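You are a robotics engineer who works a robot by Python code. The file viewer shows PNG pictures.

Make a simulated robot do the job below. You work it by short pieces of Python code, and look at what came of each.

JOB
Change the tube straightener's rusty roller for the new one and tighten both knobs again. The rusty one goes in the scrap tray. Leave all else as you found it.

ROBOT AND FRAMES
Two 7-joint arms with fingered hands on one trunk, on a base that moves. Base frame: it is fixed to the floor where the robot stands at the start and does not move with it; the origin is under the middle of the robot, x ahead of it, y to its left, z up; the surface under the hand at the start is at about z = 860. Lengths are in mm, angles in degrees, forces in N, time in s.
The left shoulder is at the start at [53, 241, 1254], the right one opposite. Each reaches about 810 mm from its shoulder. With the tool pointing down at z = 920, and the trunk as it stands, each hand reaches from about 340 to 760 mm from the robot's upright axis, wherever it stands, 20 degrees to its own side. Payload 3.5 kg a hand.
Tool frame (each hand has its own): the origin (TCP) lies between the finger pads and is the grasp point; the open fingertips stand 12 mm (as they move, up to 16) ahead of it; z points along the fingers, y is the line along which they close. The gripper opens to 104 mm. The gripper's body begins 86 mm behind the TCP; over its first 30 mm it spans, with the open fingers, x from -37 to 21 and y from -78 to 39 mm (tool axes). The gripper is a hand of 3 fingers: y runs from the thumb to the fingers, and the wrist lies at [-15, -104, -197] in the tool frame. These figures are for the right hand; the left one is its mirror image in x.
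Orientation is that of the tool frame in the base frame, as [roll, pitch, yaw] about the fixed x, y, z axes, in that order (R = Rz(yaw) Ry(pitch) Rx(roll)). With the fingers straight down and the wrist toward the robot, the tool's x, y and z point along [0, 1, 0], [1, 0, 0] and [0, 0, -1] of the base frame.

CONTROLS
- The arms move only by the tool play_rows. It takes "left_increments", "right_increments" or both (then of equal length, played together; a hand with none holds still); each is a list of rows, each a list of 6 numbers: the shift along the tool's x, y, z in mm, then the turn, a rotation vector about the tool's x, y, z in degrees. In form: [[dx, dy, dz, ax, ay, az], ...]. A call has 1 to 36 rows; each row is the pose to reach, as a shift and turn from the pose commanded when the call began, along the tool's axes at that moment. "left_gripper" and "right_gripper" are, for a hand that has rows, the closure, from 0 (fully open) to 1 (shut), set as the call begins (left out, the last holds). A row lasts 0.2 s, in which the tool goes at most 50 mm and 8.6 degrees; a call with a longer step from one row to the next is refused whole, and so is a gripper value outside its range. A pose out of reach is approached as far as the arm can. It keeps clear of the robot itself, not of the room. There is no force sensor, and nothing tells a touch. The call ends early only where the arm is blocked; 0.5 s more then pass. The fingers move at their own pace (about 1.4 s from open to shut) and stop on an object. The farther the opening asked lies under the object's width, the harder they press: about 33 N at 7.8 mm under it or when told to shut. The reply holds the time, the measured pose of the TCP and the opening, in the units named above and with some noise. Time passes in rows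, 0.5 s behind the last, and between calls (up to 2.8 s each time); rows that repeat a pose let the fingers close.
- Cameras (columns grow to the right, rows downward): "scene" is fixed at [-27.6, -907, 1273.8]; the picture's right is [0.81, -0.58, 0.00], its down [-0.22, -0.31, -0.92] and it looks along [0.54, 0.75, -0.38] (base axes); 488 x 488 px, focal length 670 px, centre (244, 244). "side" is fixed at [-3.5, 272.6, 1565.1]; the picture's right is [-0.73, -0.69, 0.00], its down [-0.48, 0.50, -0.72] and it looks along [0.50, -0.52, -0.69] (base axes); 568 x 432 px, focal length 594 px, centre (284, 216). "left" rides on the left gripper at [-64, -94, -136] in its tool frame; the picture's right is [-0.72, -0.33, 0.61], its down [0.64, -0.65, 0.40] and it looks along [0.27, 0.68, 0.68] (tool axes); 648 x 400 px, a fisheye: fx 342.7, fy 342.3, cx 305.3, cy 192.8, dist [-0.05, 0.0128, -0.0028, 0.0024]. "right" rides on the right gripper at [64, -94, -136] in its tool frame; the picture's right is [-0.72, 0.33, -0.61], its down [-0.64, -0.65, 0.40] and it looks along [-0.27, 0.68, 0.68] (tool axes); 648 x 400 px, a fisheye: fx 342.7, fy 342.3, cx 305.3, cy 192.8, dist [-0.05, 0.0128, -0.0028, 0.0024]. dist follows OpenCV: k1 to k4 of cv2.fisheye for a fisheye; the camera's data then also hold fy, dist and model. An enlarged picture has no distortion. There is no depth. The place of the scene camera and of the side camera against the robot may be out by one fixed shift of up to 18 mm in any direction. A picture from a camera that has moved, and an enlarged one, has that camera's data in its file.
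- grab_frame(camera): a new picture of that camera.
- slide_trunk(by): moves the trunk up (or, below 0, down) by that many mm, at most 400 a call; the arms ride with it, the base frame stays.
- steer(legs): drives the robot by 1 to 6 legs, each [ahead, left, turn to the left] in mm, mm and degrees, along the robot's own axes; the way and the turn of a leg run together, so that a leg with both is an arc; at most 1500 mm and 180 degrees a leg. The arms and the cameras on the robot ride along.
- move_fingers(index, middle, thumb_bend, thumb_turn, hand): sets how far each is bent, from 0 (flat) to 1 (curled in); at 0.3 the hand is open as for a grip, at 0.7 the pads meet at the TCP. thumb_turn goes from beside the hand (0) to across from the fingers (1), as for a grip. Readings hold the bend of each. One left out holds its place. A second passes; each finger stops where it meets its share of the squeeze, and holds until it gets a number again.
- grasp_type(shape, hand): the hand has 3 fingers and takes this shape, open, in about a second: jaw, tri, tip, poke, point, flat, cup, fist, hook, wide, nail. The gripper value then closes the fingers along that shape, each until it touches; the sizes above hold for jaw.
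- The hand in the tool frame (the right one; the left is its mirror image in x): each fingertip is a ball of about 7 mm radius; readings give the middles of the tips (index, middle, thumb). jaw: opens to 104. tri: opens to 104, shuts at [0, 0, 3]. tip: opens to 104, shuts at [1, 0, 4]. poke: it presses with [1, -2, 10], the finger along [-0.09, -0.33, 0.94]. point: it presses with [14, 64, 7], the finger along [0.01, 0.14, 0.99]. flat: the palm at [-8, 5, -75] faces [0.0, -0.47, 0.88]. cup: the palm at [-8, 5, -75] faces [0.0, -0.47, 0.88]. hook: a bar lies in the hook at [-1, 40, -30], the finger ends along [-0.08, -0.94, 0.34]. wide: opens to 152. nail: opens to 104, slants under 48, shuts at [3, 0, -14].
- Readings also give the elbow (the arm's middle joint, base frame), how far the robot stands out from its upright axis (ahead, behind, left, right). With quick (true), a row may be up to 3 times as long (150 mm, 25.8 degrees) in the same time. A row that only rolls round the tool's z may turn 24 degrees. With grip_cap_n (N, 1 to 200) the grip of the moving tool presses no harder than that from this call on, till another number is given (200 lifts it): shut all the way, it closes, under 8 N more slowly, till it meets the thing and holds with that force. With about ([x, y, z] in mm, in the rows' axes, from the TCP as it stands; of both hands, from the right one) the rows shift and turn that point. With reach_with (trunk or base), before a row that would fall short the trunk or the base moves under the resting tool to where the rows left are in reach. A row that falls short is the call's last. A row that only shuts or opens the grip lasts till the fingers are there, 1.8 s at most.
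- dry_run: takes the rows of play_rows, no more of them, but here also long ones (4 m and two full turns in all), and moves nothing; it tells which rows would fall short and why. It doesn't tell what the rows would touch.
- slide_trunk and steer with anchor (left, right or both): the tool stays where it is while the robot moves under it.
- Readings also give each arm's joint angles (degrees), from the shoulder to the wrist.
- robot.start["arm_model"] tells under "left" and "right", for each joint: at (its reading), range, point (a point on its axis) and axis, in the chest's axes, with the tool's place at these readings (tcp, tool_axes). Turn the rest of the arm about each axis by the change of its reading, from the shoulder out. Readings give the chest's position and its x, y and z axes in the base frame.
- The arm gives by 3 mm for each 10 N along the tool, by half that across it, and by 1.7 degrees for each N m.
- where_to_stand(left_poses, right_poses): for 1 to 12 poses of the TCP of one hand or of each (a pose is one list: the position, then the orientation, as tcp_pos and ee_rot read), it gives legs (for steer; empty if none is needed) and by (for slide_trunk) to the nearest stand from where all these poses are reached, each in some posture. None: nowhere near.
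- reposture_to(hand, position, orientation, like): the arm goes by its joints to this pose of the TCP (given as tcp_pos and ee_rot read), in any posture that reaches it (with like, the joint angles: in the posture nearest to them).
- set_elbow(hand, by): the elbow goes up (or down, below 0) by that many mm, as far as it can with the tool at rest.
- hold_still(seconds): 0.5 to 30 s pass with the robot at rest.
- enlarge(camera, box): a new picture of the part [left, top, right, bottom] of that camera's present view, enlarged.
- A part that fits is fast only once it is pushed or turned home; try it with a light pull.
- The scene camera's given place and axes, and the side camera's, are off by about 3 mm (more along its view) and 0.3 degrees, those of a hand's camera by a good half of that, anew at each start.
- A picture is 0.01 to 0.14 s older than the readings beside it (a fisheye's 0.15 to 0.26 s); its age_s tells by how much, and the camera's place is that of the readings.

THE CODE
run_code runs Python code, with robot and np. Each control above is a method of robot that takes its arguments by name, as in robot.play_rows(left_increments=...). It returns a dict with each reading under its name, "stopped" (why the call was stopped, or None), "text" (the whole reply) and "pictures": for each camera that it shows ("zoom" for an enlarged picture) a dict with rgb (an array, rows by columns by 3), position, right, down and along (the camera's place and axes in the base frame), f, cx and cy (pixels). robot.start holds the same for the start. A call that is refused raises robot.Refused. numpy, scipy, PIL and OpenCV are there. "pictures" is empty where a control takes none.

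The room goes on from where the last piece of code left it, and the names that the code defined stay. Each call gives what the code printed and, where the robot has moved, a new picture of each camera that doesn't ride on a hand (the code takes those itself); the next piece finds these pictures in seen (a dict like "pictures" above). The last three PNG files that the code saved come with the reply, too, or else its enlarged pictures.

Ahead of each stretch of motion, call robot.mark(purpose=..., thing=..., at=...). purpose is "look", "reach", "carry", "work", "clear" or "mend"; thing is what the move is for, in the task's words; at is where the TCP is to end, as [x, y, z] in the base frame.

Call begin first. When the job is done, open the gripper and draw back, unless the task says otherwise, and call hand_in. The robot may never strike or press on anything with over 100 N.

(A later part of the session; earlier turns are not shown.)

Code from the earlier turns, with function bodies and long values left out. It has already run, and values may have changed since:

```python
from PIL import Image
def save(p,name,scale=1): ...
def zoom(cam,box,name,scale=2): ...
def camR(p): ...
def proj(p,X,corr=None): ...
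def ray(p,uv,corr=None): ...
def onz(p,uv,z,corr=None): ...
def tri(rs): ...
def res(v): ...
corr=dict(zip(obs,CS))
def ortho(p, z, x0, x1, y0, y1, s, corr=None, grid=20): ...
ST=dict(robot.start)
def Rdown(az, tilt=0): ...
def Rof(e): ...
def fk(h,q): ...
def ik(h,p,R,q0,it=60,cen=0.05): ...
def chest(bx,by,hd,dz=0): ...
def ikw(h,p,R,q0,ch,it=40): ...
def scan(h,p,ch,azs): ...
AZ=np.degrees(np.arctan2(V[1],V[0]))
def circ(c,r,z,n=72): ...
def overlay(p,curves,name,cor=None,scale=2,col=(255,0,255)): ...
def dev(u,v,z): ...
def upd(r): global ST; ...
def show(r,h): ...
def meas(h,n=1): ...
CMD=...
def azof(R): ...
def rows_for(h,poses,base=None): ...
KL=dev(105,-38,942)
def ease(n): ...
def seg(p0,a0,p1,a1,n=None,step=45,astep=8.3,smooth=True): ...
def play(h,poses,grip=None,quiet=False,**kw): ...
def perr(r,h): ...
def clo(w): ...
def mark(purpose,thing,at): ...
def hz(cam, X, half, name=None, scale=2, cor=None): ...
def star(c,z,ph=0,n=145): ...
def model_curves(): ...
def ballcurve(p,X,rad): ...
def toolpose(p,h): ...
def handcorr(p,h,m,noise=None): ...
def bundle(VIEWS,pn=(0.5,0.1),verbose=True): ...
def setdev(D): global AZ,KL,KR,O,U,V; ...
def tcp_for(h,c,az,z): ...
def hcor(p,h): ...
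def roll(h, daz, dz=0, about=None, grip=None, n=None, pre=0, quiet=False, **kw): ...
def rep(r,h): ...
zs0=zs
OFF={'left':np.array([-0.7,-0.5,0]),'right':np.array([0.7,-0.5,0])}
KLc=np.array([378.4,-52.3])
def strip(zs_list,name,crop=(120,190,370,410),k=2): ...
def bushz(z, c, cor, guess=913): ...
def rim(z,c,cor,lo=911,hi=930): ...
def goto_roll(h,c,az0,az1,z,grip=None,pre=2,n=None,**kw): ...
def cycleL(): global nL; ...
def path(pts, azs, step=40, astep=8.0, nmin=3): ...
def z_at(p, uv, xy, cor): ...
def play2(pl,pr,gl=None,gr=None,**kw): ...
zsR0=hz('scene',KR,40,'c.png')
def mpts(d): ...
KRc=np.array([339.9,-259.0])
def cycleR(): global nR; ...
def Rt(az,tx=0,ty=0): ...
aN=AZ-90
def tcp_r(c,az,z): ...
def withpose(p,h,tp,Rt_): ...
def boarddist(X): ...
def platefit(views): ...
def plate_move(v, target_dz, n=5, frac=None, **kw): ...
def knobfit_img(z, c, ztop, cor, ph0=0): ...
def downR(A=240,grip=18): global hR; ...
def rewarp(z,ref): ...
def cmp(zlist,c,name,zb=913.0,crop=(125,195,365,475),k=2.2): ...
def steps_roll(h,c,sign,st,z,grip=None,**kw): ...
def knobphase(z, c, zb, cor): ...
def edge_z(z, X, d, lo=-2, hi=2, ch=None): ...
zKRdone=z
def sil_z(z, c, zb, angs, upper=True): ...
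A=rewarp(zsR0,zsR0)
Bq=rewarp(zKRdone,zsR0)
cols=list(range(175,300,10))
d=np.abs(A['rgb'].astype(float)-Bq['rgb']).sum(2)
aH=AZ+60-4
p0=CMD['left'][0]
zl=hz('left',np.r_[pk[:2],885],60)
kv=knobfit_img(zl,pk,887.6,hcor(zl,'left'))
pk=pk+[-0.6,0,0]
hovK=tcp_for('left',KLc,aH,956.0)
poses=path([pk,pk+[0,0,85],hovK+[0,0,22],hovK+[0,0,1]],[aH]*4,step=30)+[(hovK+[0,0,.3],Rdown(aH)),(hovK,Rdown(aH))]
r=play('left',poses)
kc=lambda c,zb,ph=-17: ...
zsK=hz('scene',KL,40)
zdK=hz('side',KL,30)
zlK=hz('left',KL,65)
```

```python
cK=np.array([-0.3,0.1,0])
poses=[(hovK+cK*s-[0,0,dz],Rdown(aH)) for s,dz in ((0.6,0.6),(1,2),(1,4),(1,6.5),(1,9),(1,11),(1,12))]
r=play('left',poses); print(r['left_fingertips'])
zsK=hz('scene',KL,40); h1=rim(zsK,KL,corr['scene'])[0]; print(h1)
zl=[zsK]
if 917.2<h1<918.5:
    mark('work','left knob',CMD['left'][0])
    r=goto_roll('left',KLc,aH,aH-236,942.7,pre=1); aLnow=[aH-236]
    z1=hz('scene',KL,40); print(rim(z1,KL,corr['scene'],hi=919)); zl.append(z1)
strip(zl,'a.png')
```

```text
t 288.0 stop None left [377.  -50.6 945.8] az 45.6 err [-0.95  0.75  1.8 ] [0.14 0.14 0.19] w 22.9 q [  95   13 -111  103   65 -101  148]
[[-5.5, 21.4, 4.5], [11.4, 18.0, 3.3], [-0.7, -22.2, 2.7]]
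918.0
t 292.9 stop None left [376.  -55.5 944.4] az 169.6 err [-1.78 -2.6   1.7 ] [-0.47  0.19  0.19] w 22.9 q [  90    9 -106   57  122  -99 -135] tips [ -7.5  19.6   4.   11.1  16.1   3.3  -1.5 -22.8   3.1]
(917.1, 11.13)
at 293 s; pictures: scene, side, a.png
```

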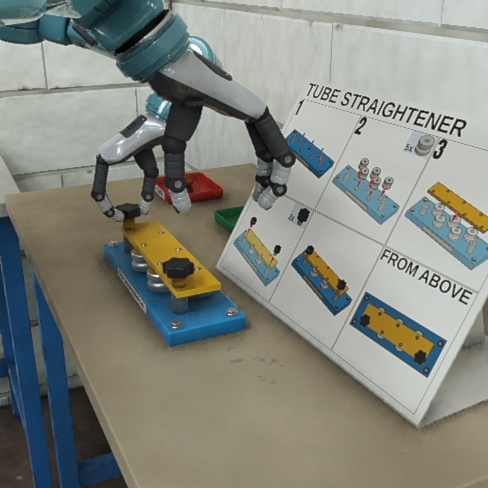

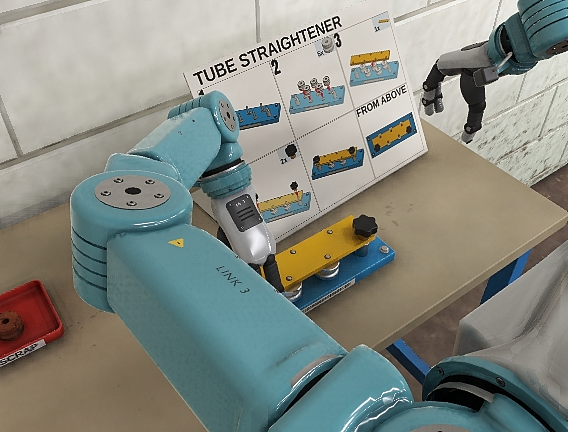

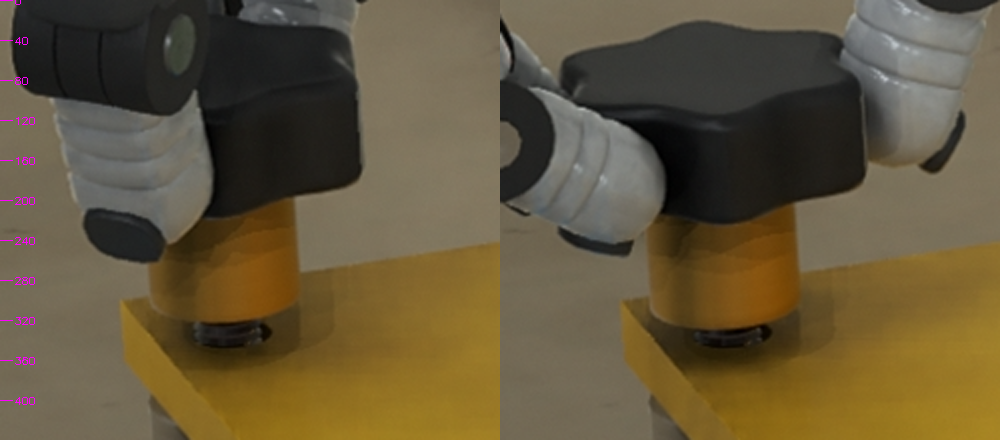

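```python
hL=917.1; SL_=[z1]; aHL=AZ+60
def downL(A=240,grip=18):
    goto_roll('left',KLc,aLnow[0],aHL,hL+26.2,grip=clo(48),pre=2)
    zo=hz('scene',KL,40)
    goto_roll('left',KLc,aHL,aHL-A,hL+26.2-A/288-0.3,grip=clo(grip),pre=3); aLnow[0]=aHL-A
    z=hz('scene',KL,40); SL_.append(z)
    print('rim open',rim(zo,KL,corr['scene'],hi=919),'after',rim(z,KL,corr['scene'],hi=919))
    return zo,z
for i in range(4):
    zo,z=downL(); now=rim(z,KL,corr['scene'],hi=919)[0]
    ok=abs(hL-now-0.83)<0.35; hL-=0.83
    if not ok or ST['stopped']: break
cmp([zs0,zo,z],KLc,'a.png',crop=(125,195,365,425))
```

```text
t 296.9 stop None left [377.8 -50.7 944.7] az 49.5 err [-0.39  0.76  1.4 ] [-0.01  0.14  0.09] w 47.9 q [  92   13 -107  101   64 -105  149] tips [ -6.5  31.1   3.7  11.5  30.6   3.9   0.3 -32.3   3.2]
t 301.9 stop None left [378.3 -54.7 942.7] az 169.3 err [ 0.52 -1.8   0.53] [ 0.06  0.29 -0.11] w 23.1 q [  90    9 -106   56  122 -100 -135] tips [ -6.   20.1   4.1  11.7  16.6   2.9   0.4 -22.8   2.9]
rim open (917.1, 10.28) after (916.3, 10.23)
t 305.9 stop None left [377.4 -49.4 943.5] az 49.5 err [-0.79  2.06  1.03] [ 0.01 -0.14  0.09] w 48.1 q [  92   13 -107  101   64 -105  150] tips [ -6.   30.8   4.   11.   31.6   3.9   0.5 -32.    3.5]
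t 310.9 stop None left [375.8 -55.6 943.1] az 169.3 err [-1.98 -2.7   1.76] [-0.22 -0.06 -0.11] w 23.3 q [  90    9 -105   58  121  -99 -134] tips [ -5.3  19.6   3.6  11.7  16.7   2.8   0.2 -23.1   2.6]
rim open (916.3, 9.46) after (915.5, 9.33)
t 315.1 stop None left [377.5 -50.5 942.6] az 49.2 err [-0.69  0.96  0.96] [-0.07 -0.08 -0.21] w 46.7 q [  89   14 -105  101   62 -106  148] tips [ -6.4  32.    3.4  10.8  31.    4.6  -0.6 -32.3   4.2]
t 319.6 stop None left [377.2 -55.6 943.1] az 169.7 err [-0.58 -2.7   2.59] [-0.7   0.64  0.29] w 23.5 q [  89    9 -104   56  121 -100 -135] tips [ -6.8  19.6   4.7  11.4  18.    3.3   0.1 -21.9   3.3]
rim open (915.5, 8.45) after (914.7, 7.18)
t 324.0 stop None left [377.7 -51.2 941.7] az 49.4 err [-0.49  0.26  0.89] [-0.15  0.13 -0.01] w 48.0 q [  90   13 -106  101   63 -106  149] tips [ -6.7  31.3   4.6  10.7  31.5   3.4  -0.3 -32.1   3.1]
t 328.6 stop None left [376.2 -54.1 942.1] az 169.9 err [-1.58 -1.2   2.42] [-0.42  0.48  0.49] w 23.5 q [  89    9 -105   57  121  -99 -134] tips [ -5.5  20.    4.   12.2  16.9   3.1  -0.9 -23.3   2.6]
rim open (914.7, 6.28) after (913.8, 4.78)
at 329 s; pictures: scene, side, a.png
```

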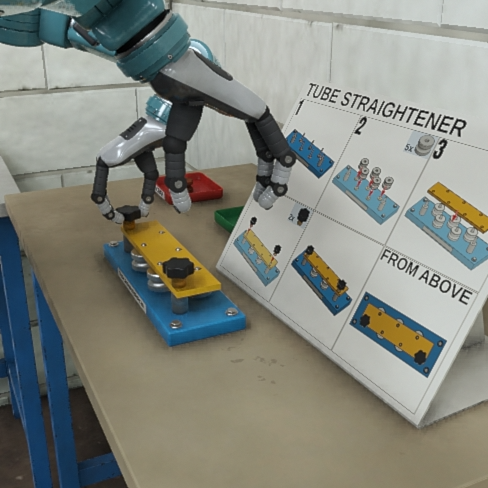

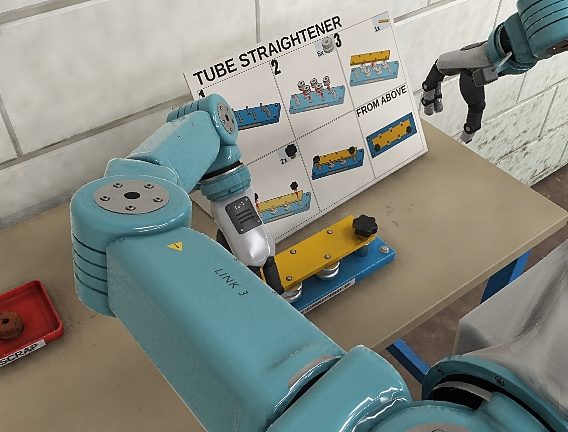

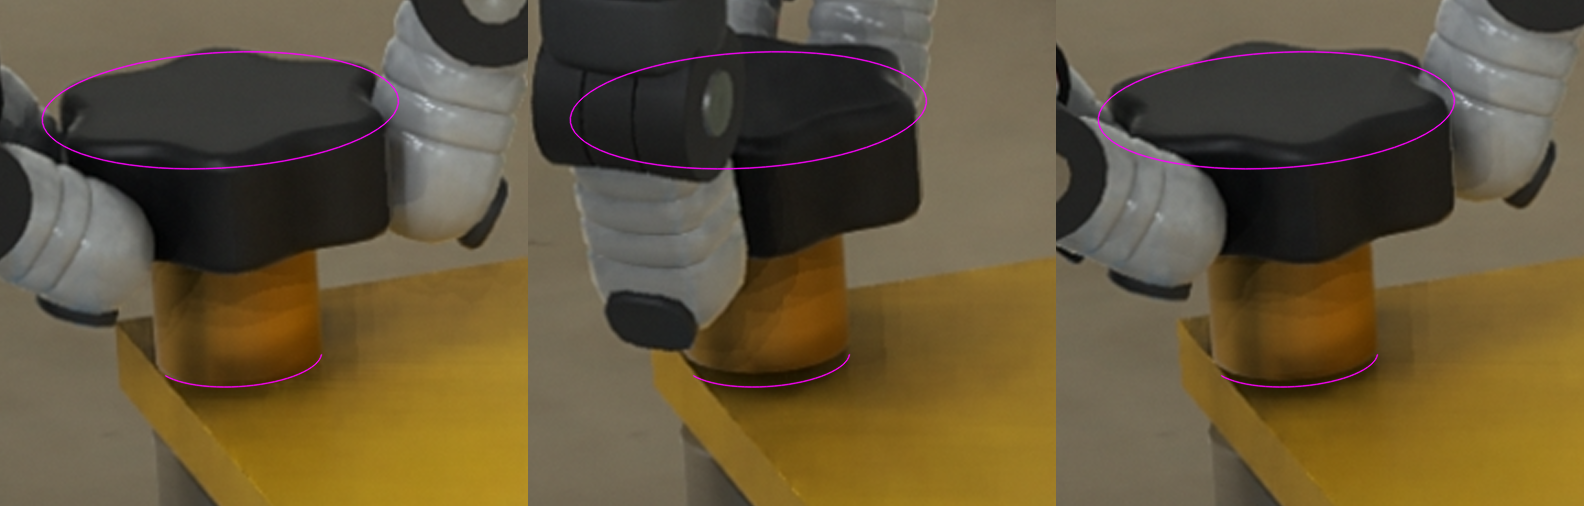

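```python
import inspect
mark('work','left knob',[KLc[0],KLc[1],939.0])
r=goto_roll('left',KLc,aLnow[0],aHL,940.0,grip=clo(48),pre=2); aLnow[0]=aHL
zA=hz('scene',np.array([KLc[0],KLc[1],930]),25)
st=[0.5,1,1.5,7,15]+[23]*7+[18,14,10,7,3,2]
print(sum(st))
r=steps_roll('left',KLc,-1,st,939.0,grip=clo(10)); aLnow[0]-=sum(st)
print(aLnow, r['left_fingertips'], r['left_bend'])
zB=hz('scene',np.array([KLc[0],KLc[1],930]),25)
print(rim(zB,KL,corr['scene'],hi=919))
cmp([zs0,zA,zB],KLc,'a.png',crop=(125,195,365,425))
```

```text
t 332.6 stop None left [377.1 -53.1 941.8] az 49.4 err [-1.09 -1.64  1.8 ] [-0.01  0.14 -0.01] w 48.6 q [  89   14 -104  100   61 -107  148] tips [ -6.7  32.2   3.8  11.   31.    3.7  -0.3 -31.7   2.6]
240.0
t 337.3 stop None left [378.2 -54.5 940.8] az 169.8 err [ 0.42 -1.6   1.8 ] [-0.49  0.09  0.39] w 21.8 q [  88    9 -104   56  120 -100 -135] tips [ -4.3  21.6   4.3  11.8  15.9   3.1   0.1 -19.5   1.8]
[np.float64(-190.58896823656568)] [[-4.3, 21.6, 4.3], [11.8, 15.9, 3.1], [0.1, -19.5, 1.8]] [0.58, 0.64, 0.59, 1.0]
(915.1, 2.38)
at 337 s; pictures: scene, side, a.png
```

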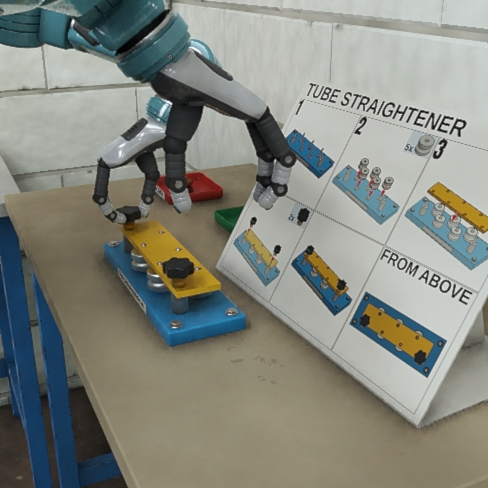

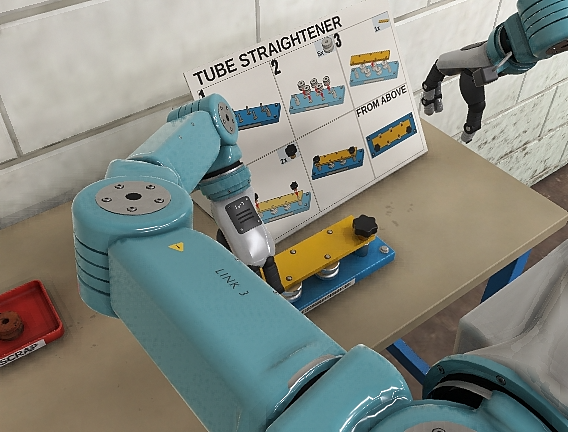

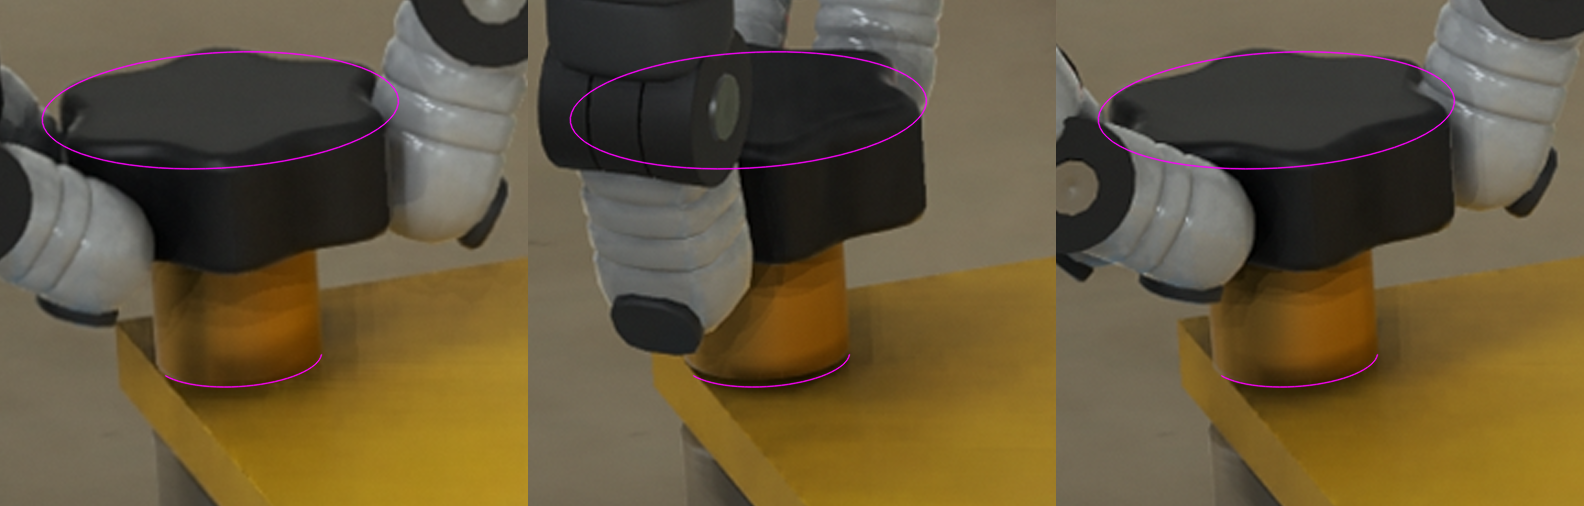

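```python
mark('work','left knob',[KLc[0],KLc[1],939.0])
r=goto_roll('left',KLc,aLnow[0],aLnow[0]+120,939.3,grip=clo(48),pre=2); aLnow[0]+=120
st=[0.3,0.5,1,3,6,8,8,8,8,8,6,3,1]
print(sum(st))
r=steps_roll('left',KLc,-1,st,938.8,grip=clo(10)); aLnow[0]-=sum(st)
print(aLnow, r['left_fingertips'], r['left_bend'])
zC=hz('scene',np.array([KLc[0],KLc[1],930]),25)
cmp([zs0,zB,zC],KLc,'a.png',crop=(125,195,365,425))
zh=hz('left',np.array([KLc[0],KLc[1],941]),70,'b.png',1.5)
```

```text
t 339.8 stop None left [378.8 -52.6 940.8] az -70.5 err [-0.43 -0.06  1.5 ] [0.16 0.16 0.09] w 47.9 q [ 105   39 -125  110   74  -24   20] tips [ -5.3  31.2   4.   11.9  31.4   3.8   0.3 -31.8   3.1]
60.8
t 342.6 stop None left [380.7 -55.1 940.9] az -131.1 err [ 2.11 -1.96  2.1 ] [-0.08  0.21  0.29] w 21.7 q [  88   30 -101   79  125  -66  -84] tips [ -8.1  20.1   4.8  11.2  17.3   2.5  -3.  -22.2   3.4]
[np.float64(-131.3889682365657)] [[-8.1, 20.1, 4.8], [11.2, 17.3, 2.5], [-3.0, -22.2, 3.4]] [0.59, 0.63, 0.59, 1.0]
at 343 s; pictures: scene, side, a.png, b.png
```

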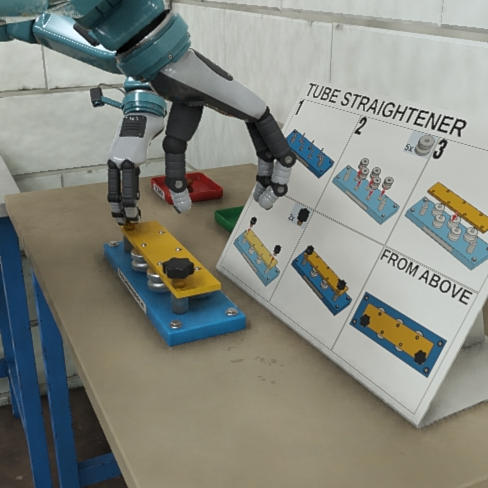

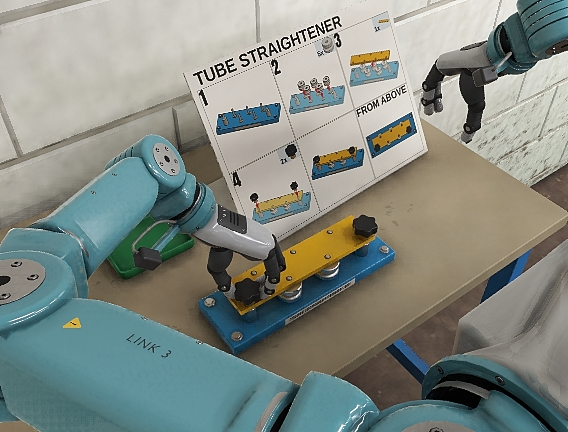

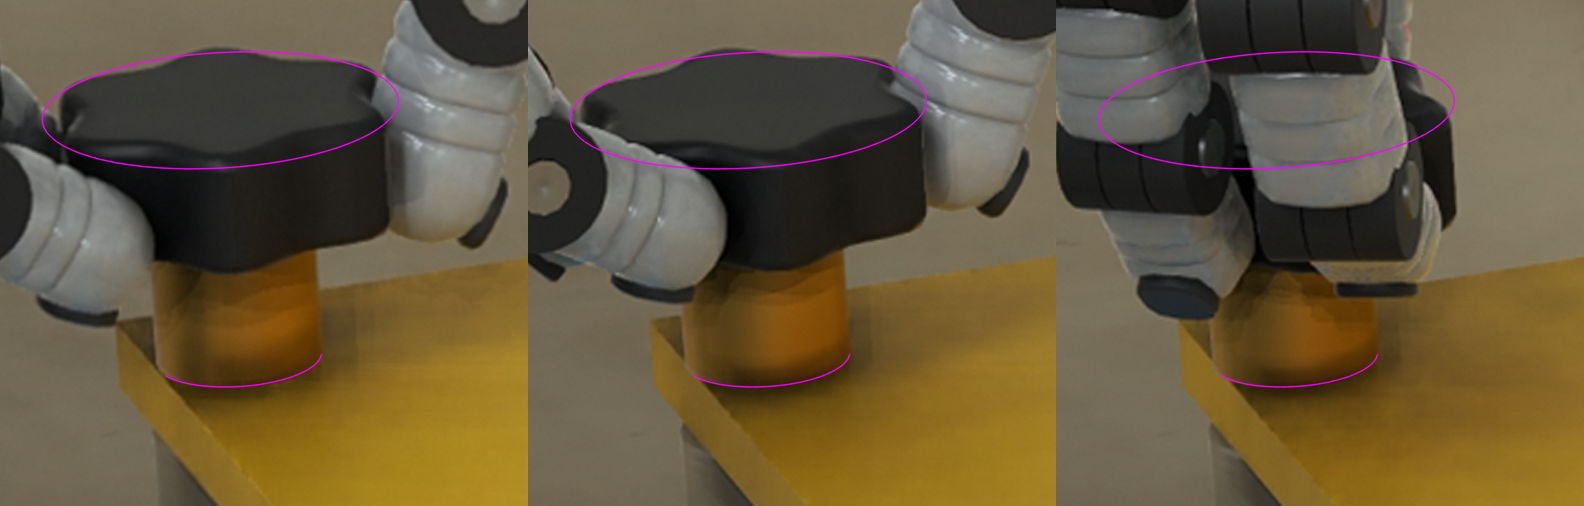

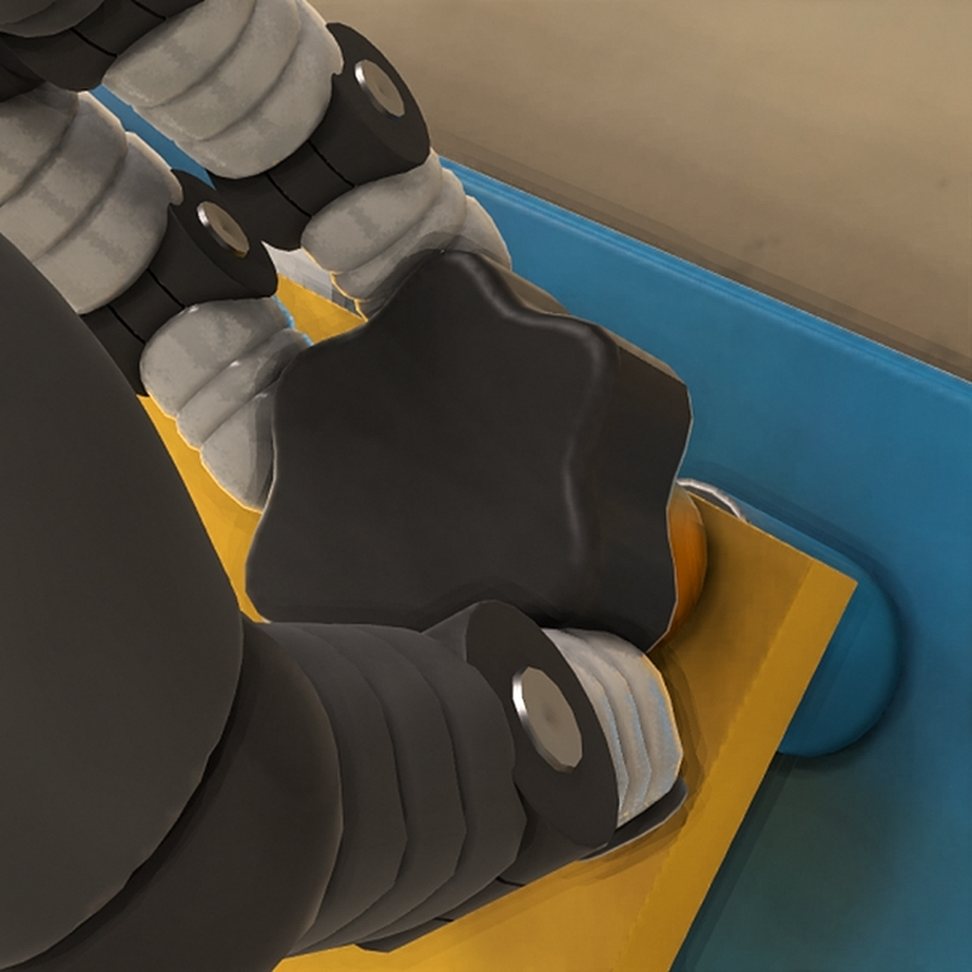

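```python
zsd=hz('side',np.array([KLc[0],KLc[1],941]),22)
im=overlay(zsd,[star(KLc,941.7,-10)],None,corr['side'],1.5)
im2=overlay(zh,[star(KLc,941.7,-10)],None,hcor(zh,'left'),1.5)
Image.fromarray(im).save('a.png'); Image.fromarray(im2).save('b.png')
```

```text
at 343 s; pictures: a.png, b.png
```

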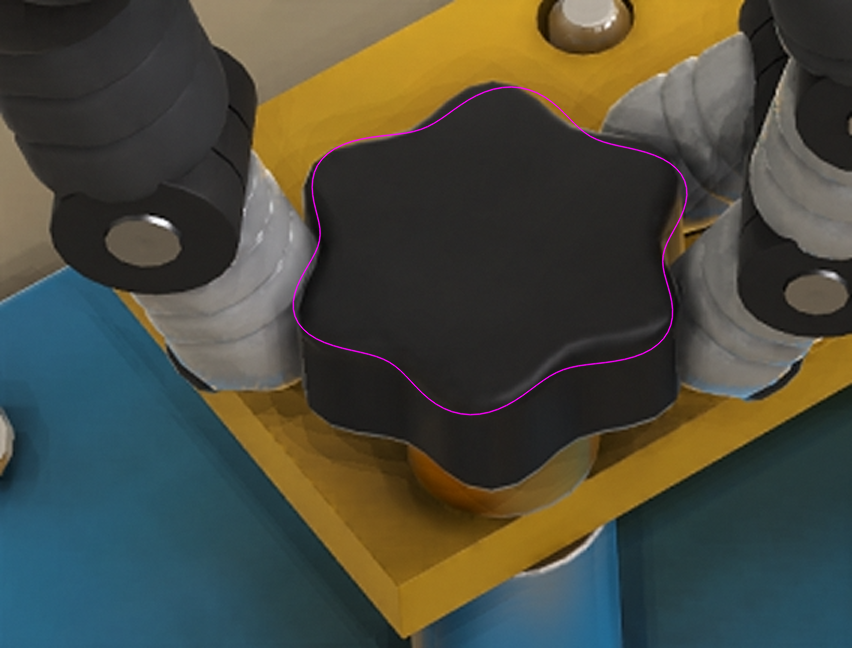

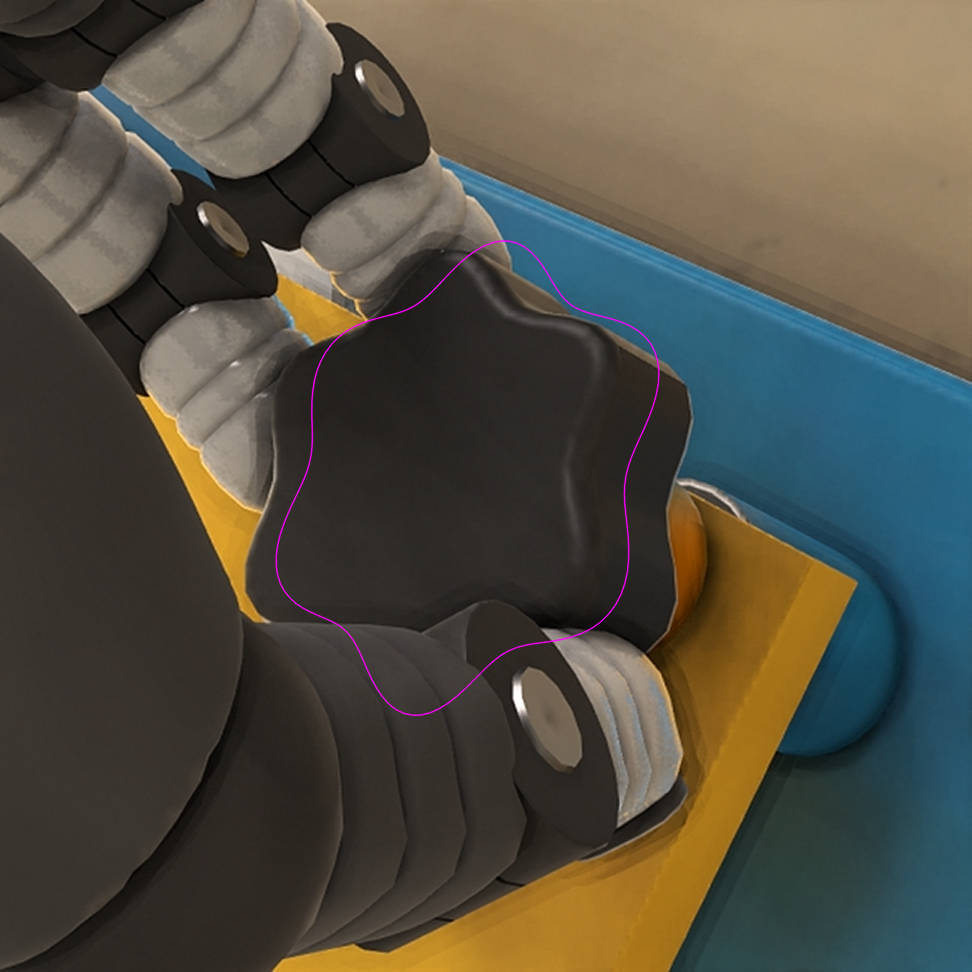

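```python
st=[1.5,3,4,4,4,4,3,1.5]
r=steps_roll('left',KLc,-1,st,938.8); aLnow[0]-=sum(st)
print(aLnow, r['left_fingertips'], r['left_bend'])
zsd2=hz('side',np.array([KLc[0],KLc[1],941]),22)
zD=hz('scene',np.array([KLc[0],KLc[1],930]),25)
im=overlay(zsd2,[star(KLc,941.7,-10)],None,corr['side'],1.5)
Image.fromarray(im).save('a.png')
cmp([zs0,zC,zD],KLc,'b.png',crop=(125,195,365,425))
zh2=hz('left',np.array([KLc[0],KLc[1],941]),70)
Image.fromarray(overlay(zh2,[star(KLc,941.7,-10)],None,hcor(zh2,'left'),1.2)).save('c.png')
```

```text
t 344.6 stop None left [380.  -55.2 938.5] az -155.8 err [ 1.78 -2.06 -0.3 ] [-0.49  0.11  0.59] w 22.6 q [  87   21 -100   67  125  -83 -106] tips [  0.1  21.5   2.8  14.   16.4   3.5  -6.2 -20.2   3. ]
[np.float64(-156.3889682365657)] [[0.1, 21.5, 2.8], [14.0, 16.4, 3.5], [-6.2, -20.2, 3.0]] [0.59, 0.63, 0.59, 0.98]
at 345 s; pictures: scene, side, a.png, b.png, c.png
```

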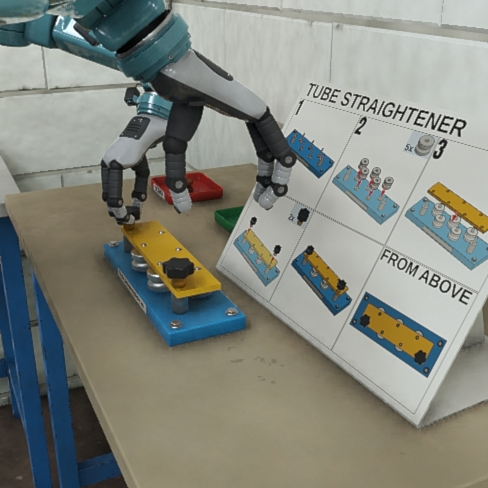

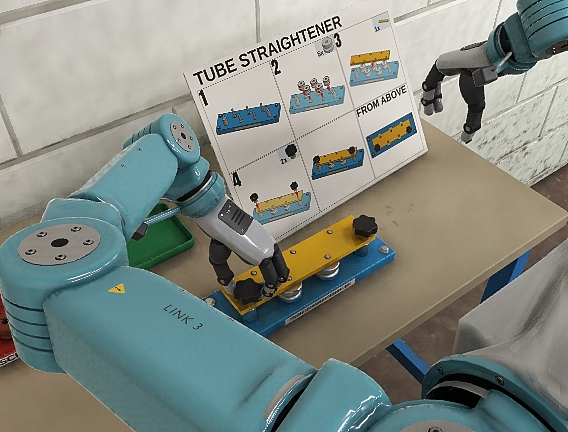

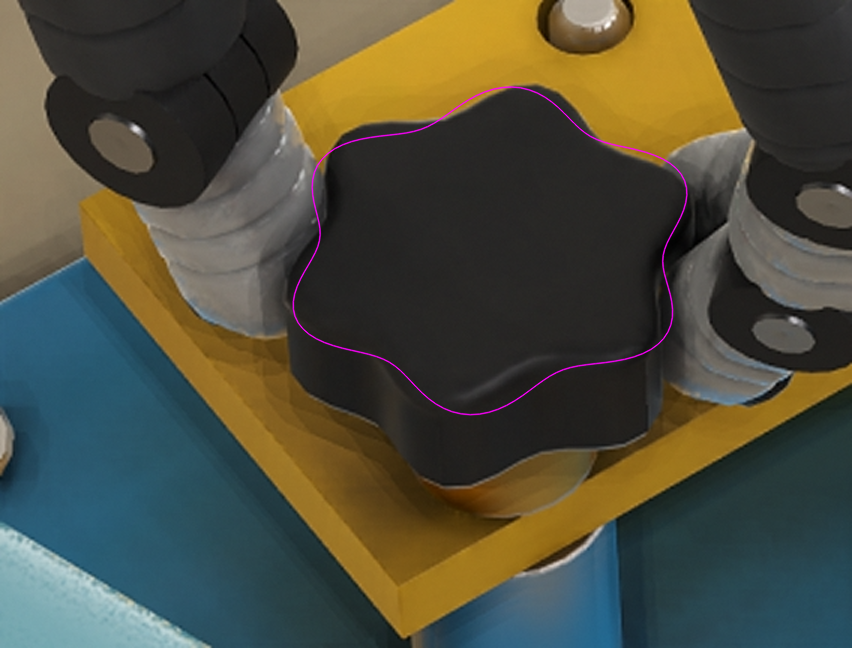

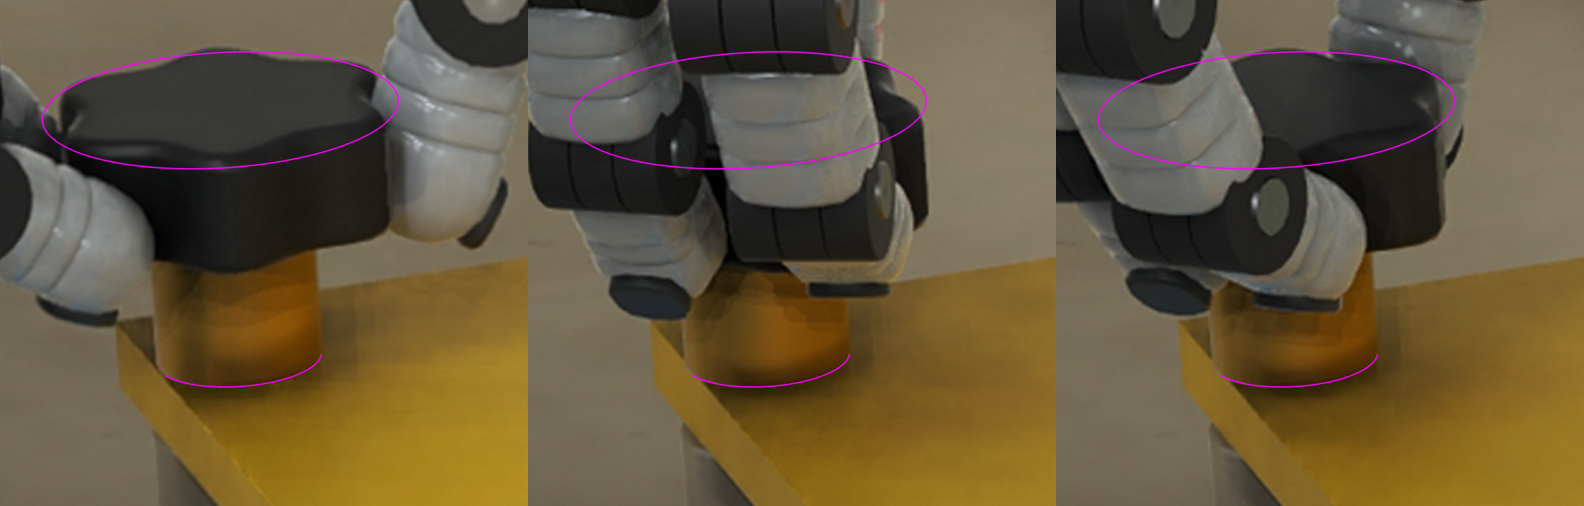

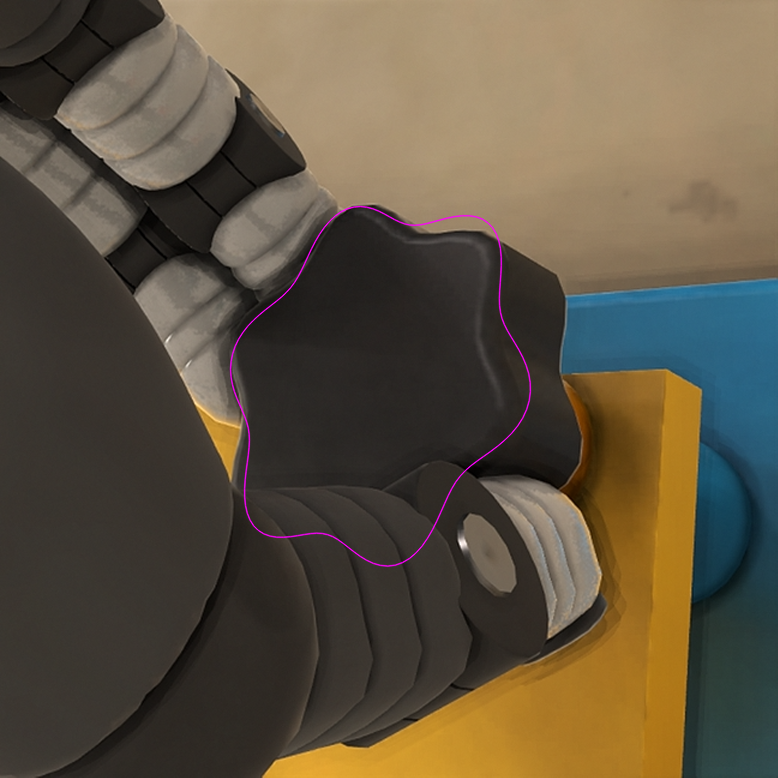

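```python
st=[1.5,3,3,3,1.5]
r=steps_roll('left',KLc,-1,st,938.8); aLnow[0]-=sum(st)
print(aLnow, r['left_fingertips'], r['left_bend'])
zsd3=hz('side',np.array([KLc[0],KLc[1],941]),22)
zE=hz('scene',np.array([KLc[0],KLc[1],930]),25)
im=overlay(zsd3,[star(KLc,941.7,-18)],None,corr['side'],1.2)
im0=overlay(zsd2,[star(KLc,941.7,-18)],None,corr['side'],1.2)
Image.fromarray(np.hstack([im0,im])).save('a.png')
cmp([zs0,zD,zE],KLc,'b.png',crop=(125,195,365,425))
```

```text
t 346.2 stop None left [378.1 -56.3 939.4] az -167.3 err [ 0.05 -3.21  0.6 ] [-0.5   0.4   1.09] w 21.8 q [  88   17 -101   62  125  -90 -116] tips [-10.8  19.1   4.1  11.4  17.3   4.1   1.5 -22.6   3.1]
[np.float64(-168.3889682365657)] [[-10.8, 19.1, 4.1], [11.4, 17.3, 4.1], [1.5, -22.6, 3.1]] [0.61, 0.63, 0.58, 1.0]
at 346 s; pictures: scene, side, a.png, b.png
```

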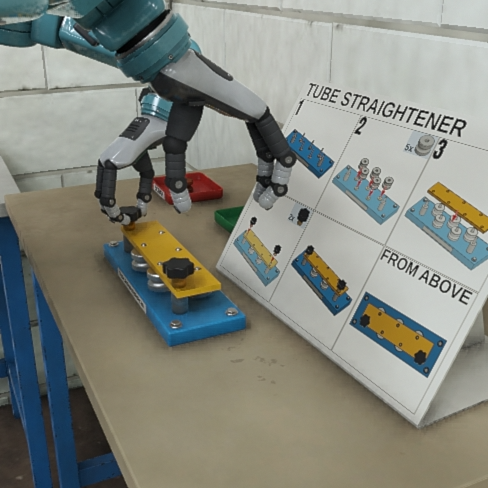

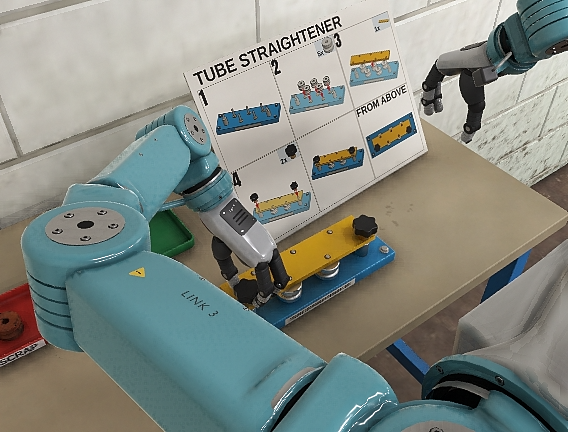

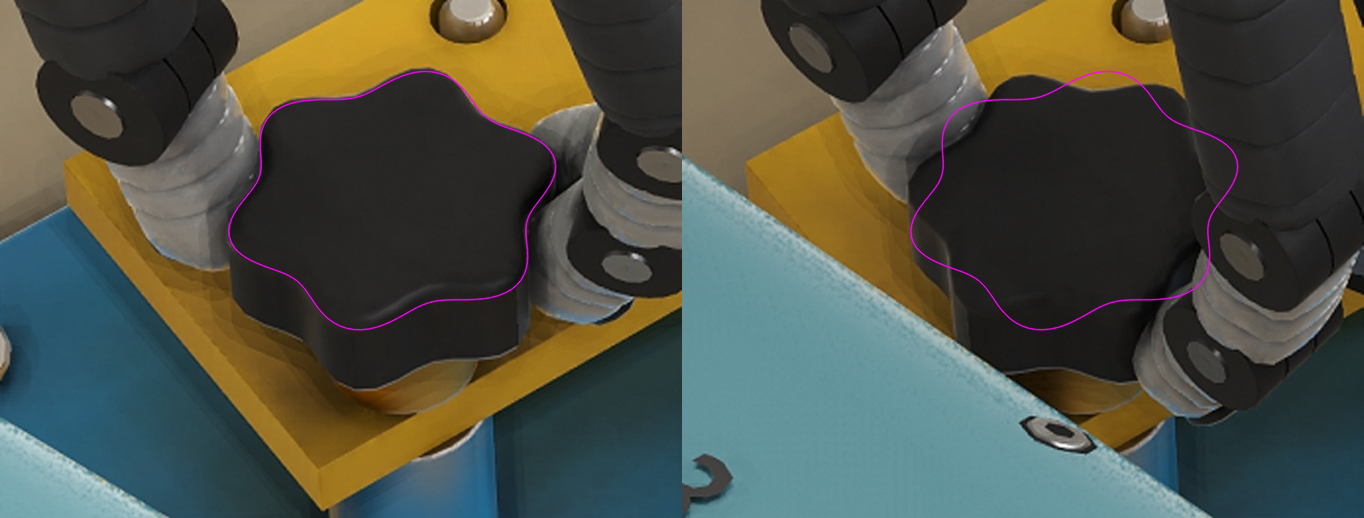

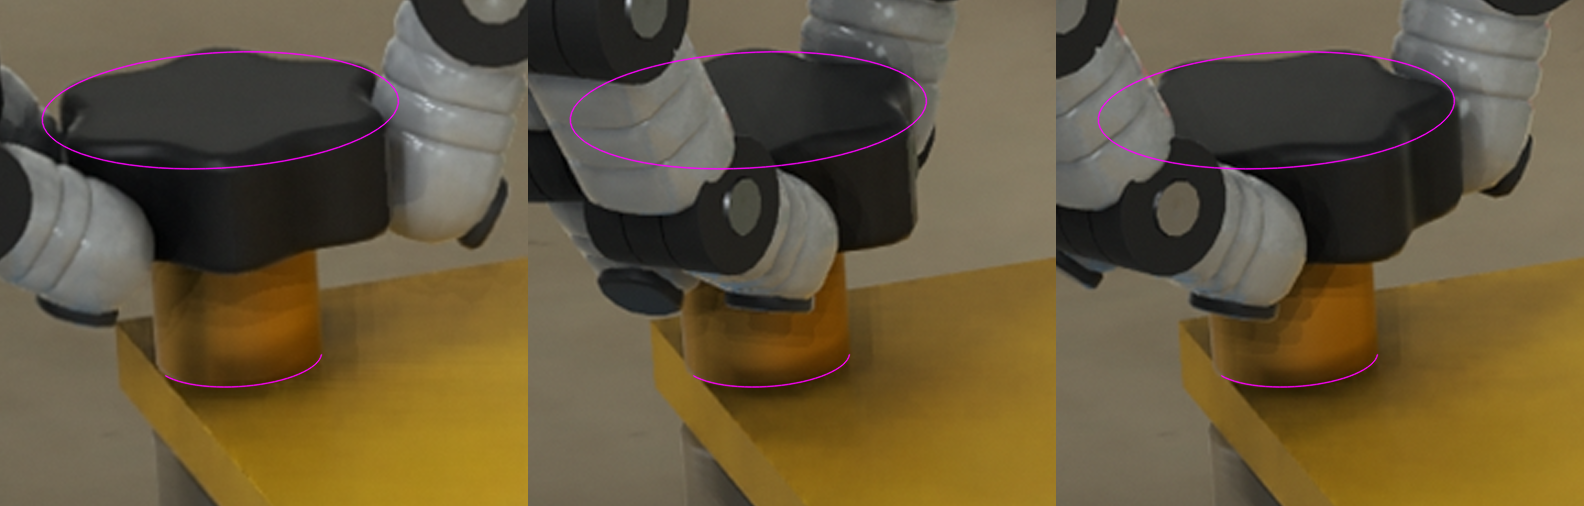

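```python
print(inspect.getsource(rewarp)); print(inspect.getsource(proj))
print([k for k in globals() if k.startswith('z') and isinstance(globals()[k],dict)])
for z in [zs0,zA,zB,zC,zD,zE]: print(z['rgb'].shape, z['f'], z['cx'], z['cy'])
zh3=hz('left',np.array([KLc[0],KLc[1],941]),70,'c.png',1.3)
zs=hz('scene',np.array([KLc[0],KLc[1],930]),25,'a.png',2)
```

```text
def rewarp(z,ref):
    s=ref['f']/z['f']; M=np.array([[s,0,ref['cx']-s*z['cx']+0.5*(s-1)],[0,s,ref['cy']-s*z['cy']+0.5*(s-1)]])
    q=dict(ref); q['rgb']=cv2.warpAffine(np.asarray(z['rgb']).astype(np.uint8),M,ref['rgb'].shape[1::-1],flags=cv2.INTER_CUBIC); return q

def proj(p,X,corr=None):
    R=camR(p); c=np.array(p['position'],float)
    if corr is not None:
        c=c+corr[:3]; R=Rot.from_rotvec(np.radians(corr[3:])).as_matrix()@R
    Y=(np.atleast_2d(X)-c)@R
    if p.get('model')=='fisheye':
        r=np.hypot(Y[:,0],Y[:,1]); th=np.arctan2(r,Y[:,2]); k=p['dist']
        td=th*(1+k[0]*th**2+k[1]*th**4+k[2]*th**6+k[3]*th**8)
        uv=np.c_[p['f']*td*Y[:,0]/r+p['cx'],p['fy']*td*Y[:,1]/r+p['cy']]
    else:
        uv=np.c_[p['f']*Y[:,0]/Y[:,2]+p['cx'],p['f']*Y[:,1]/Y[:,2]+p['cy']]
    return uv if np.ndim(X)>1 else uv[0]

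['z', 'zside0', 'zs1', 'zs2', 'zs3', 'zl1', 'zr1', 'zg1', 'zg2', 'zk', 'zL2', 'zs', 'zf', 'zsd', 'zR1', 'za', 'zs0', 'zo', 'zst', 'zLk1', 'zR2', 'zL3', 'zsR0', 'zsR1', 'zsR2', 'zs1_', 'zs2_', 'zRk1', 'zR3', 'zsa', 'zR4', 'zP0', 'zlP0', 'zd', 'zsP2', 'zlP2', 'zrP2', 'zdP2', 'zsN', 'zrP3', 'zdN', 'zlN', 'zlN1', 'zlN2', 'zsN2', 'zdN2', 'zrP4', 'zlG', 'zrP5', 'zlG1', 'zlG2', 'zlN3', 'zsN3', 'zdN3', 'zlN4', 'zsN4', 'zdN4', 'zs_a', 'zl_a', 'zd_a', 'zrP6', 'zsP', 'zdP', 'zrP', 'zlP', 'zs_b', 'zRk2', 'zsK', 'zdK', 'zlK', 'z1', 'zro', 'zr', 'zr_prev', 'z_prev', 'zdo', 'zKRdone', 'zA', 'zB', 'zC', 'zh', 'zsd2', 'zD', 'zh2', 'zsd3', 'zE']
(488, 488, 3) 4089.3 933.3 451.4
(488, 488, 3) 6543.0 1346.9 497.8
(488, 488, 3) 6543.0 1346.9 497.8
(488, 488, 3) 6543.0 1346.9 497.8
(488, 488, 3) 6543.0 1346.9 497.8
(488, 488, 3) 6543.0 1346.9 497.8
at 346 s; pictures: c.png, a.png
```

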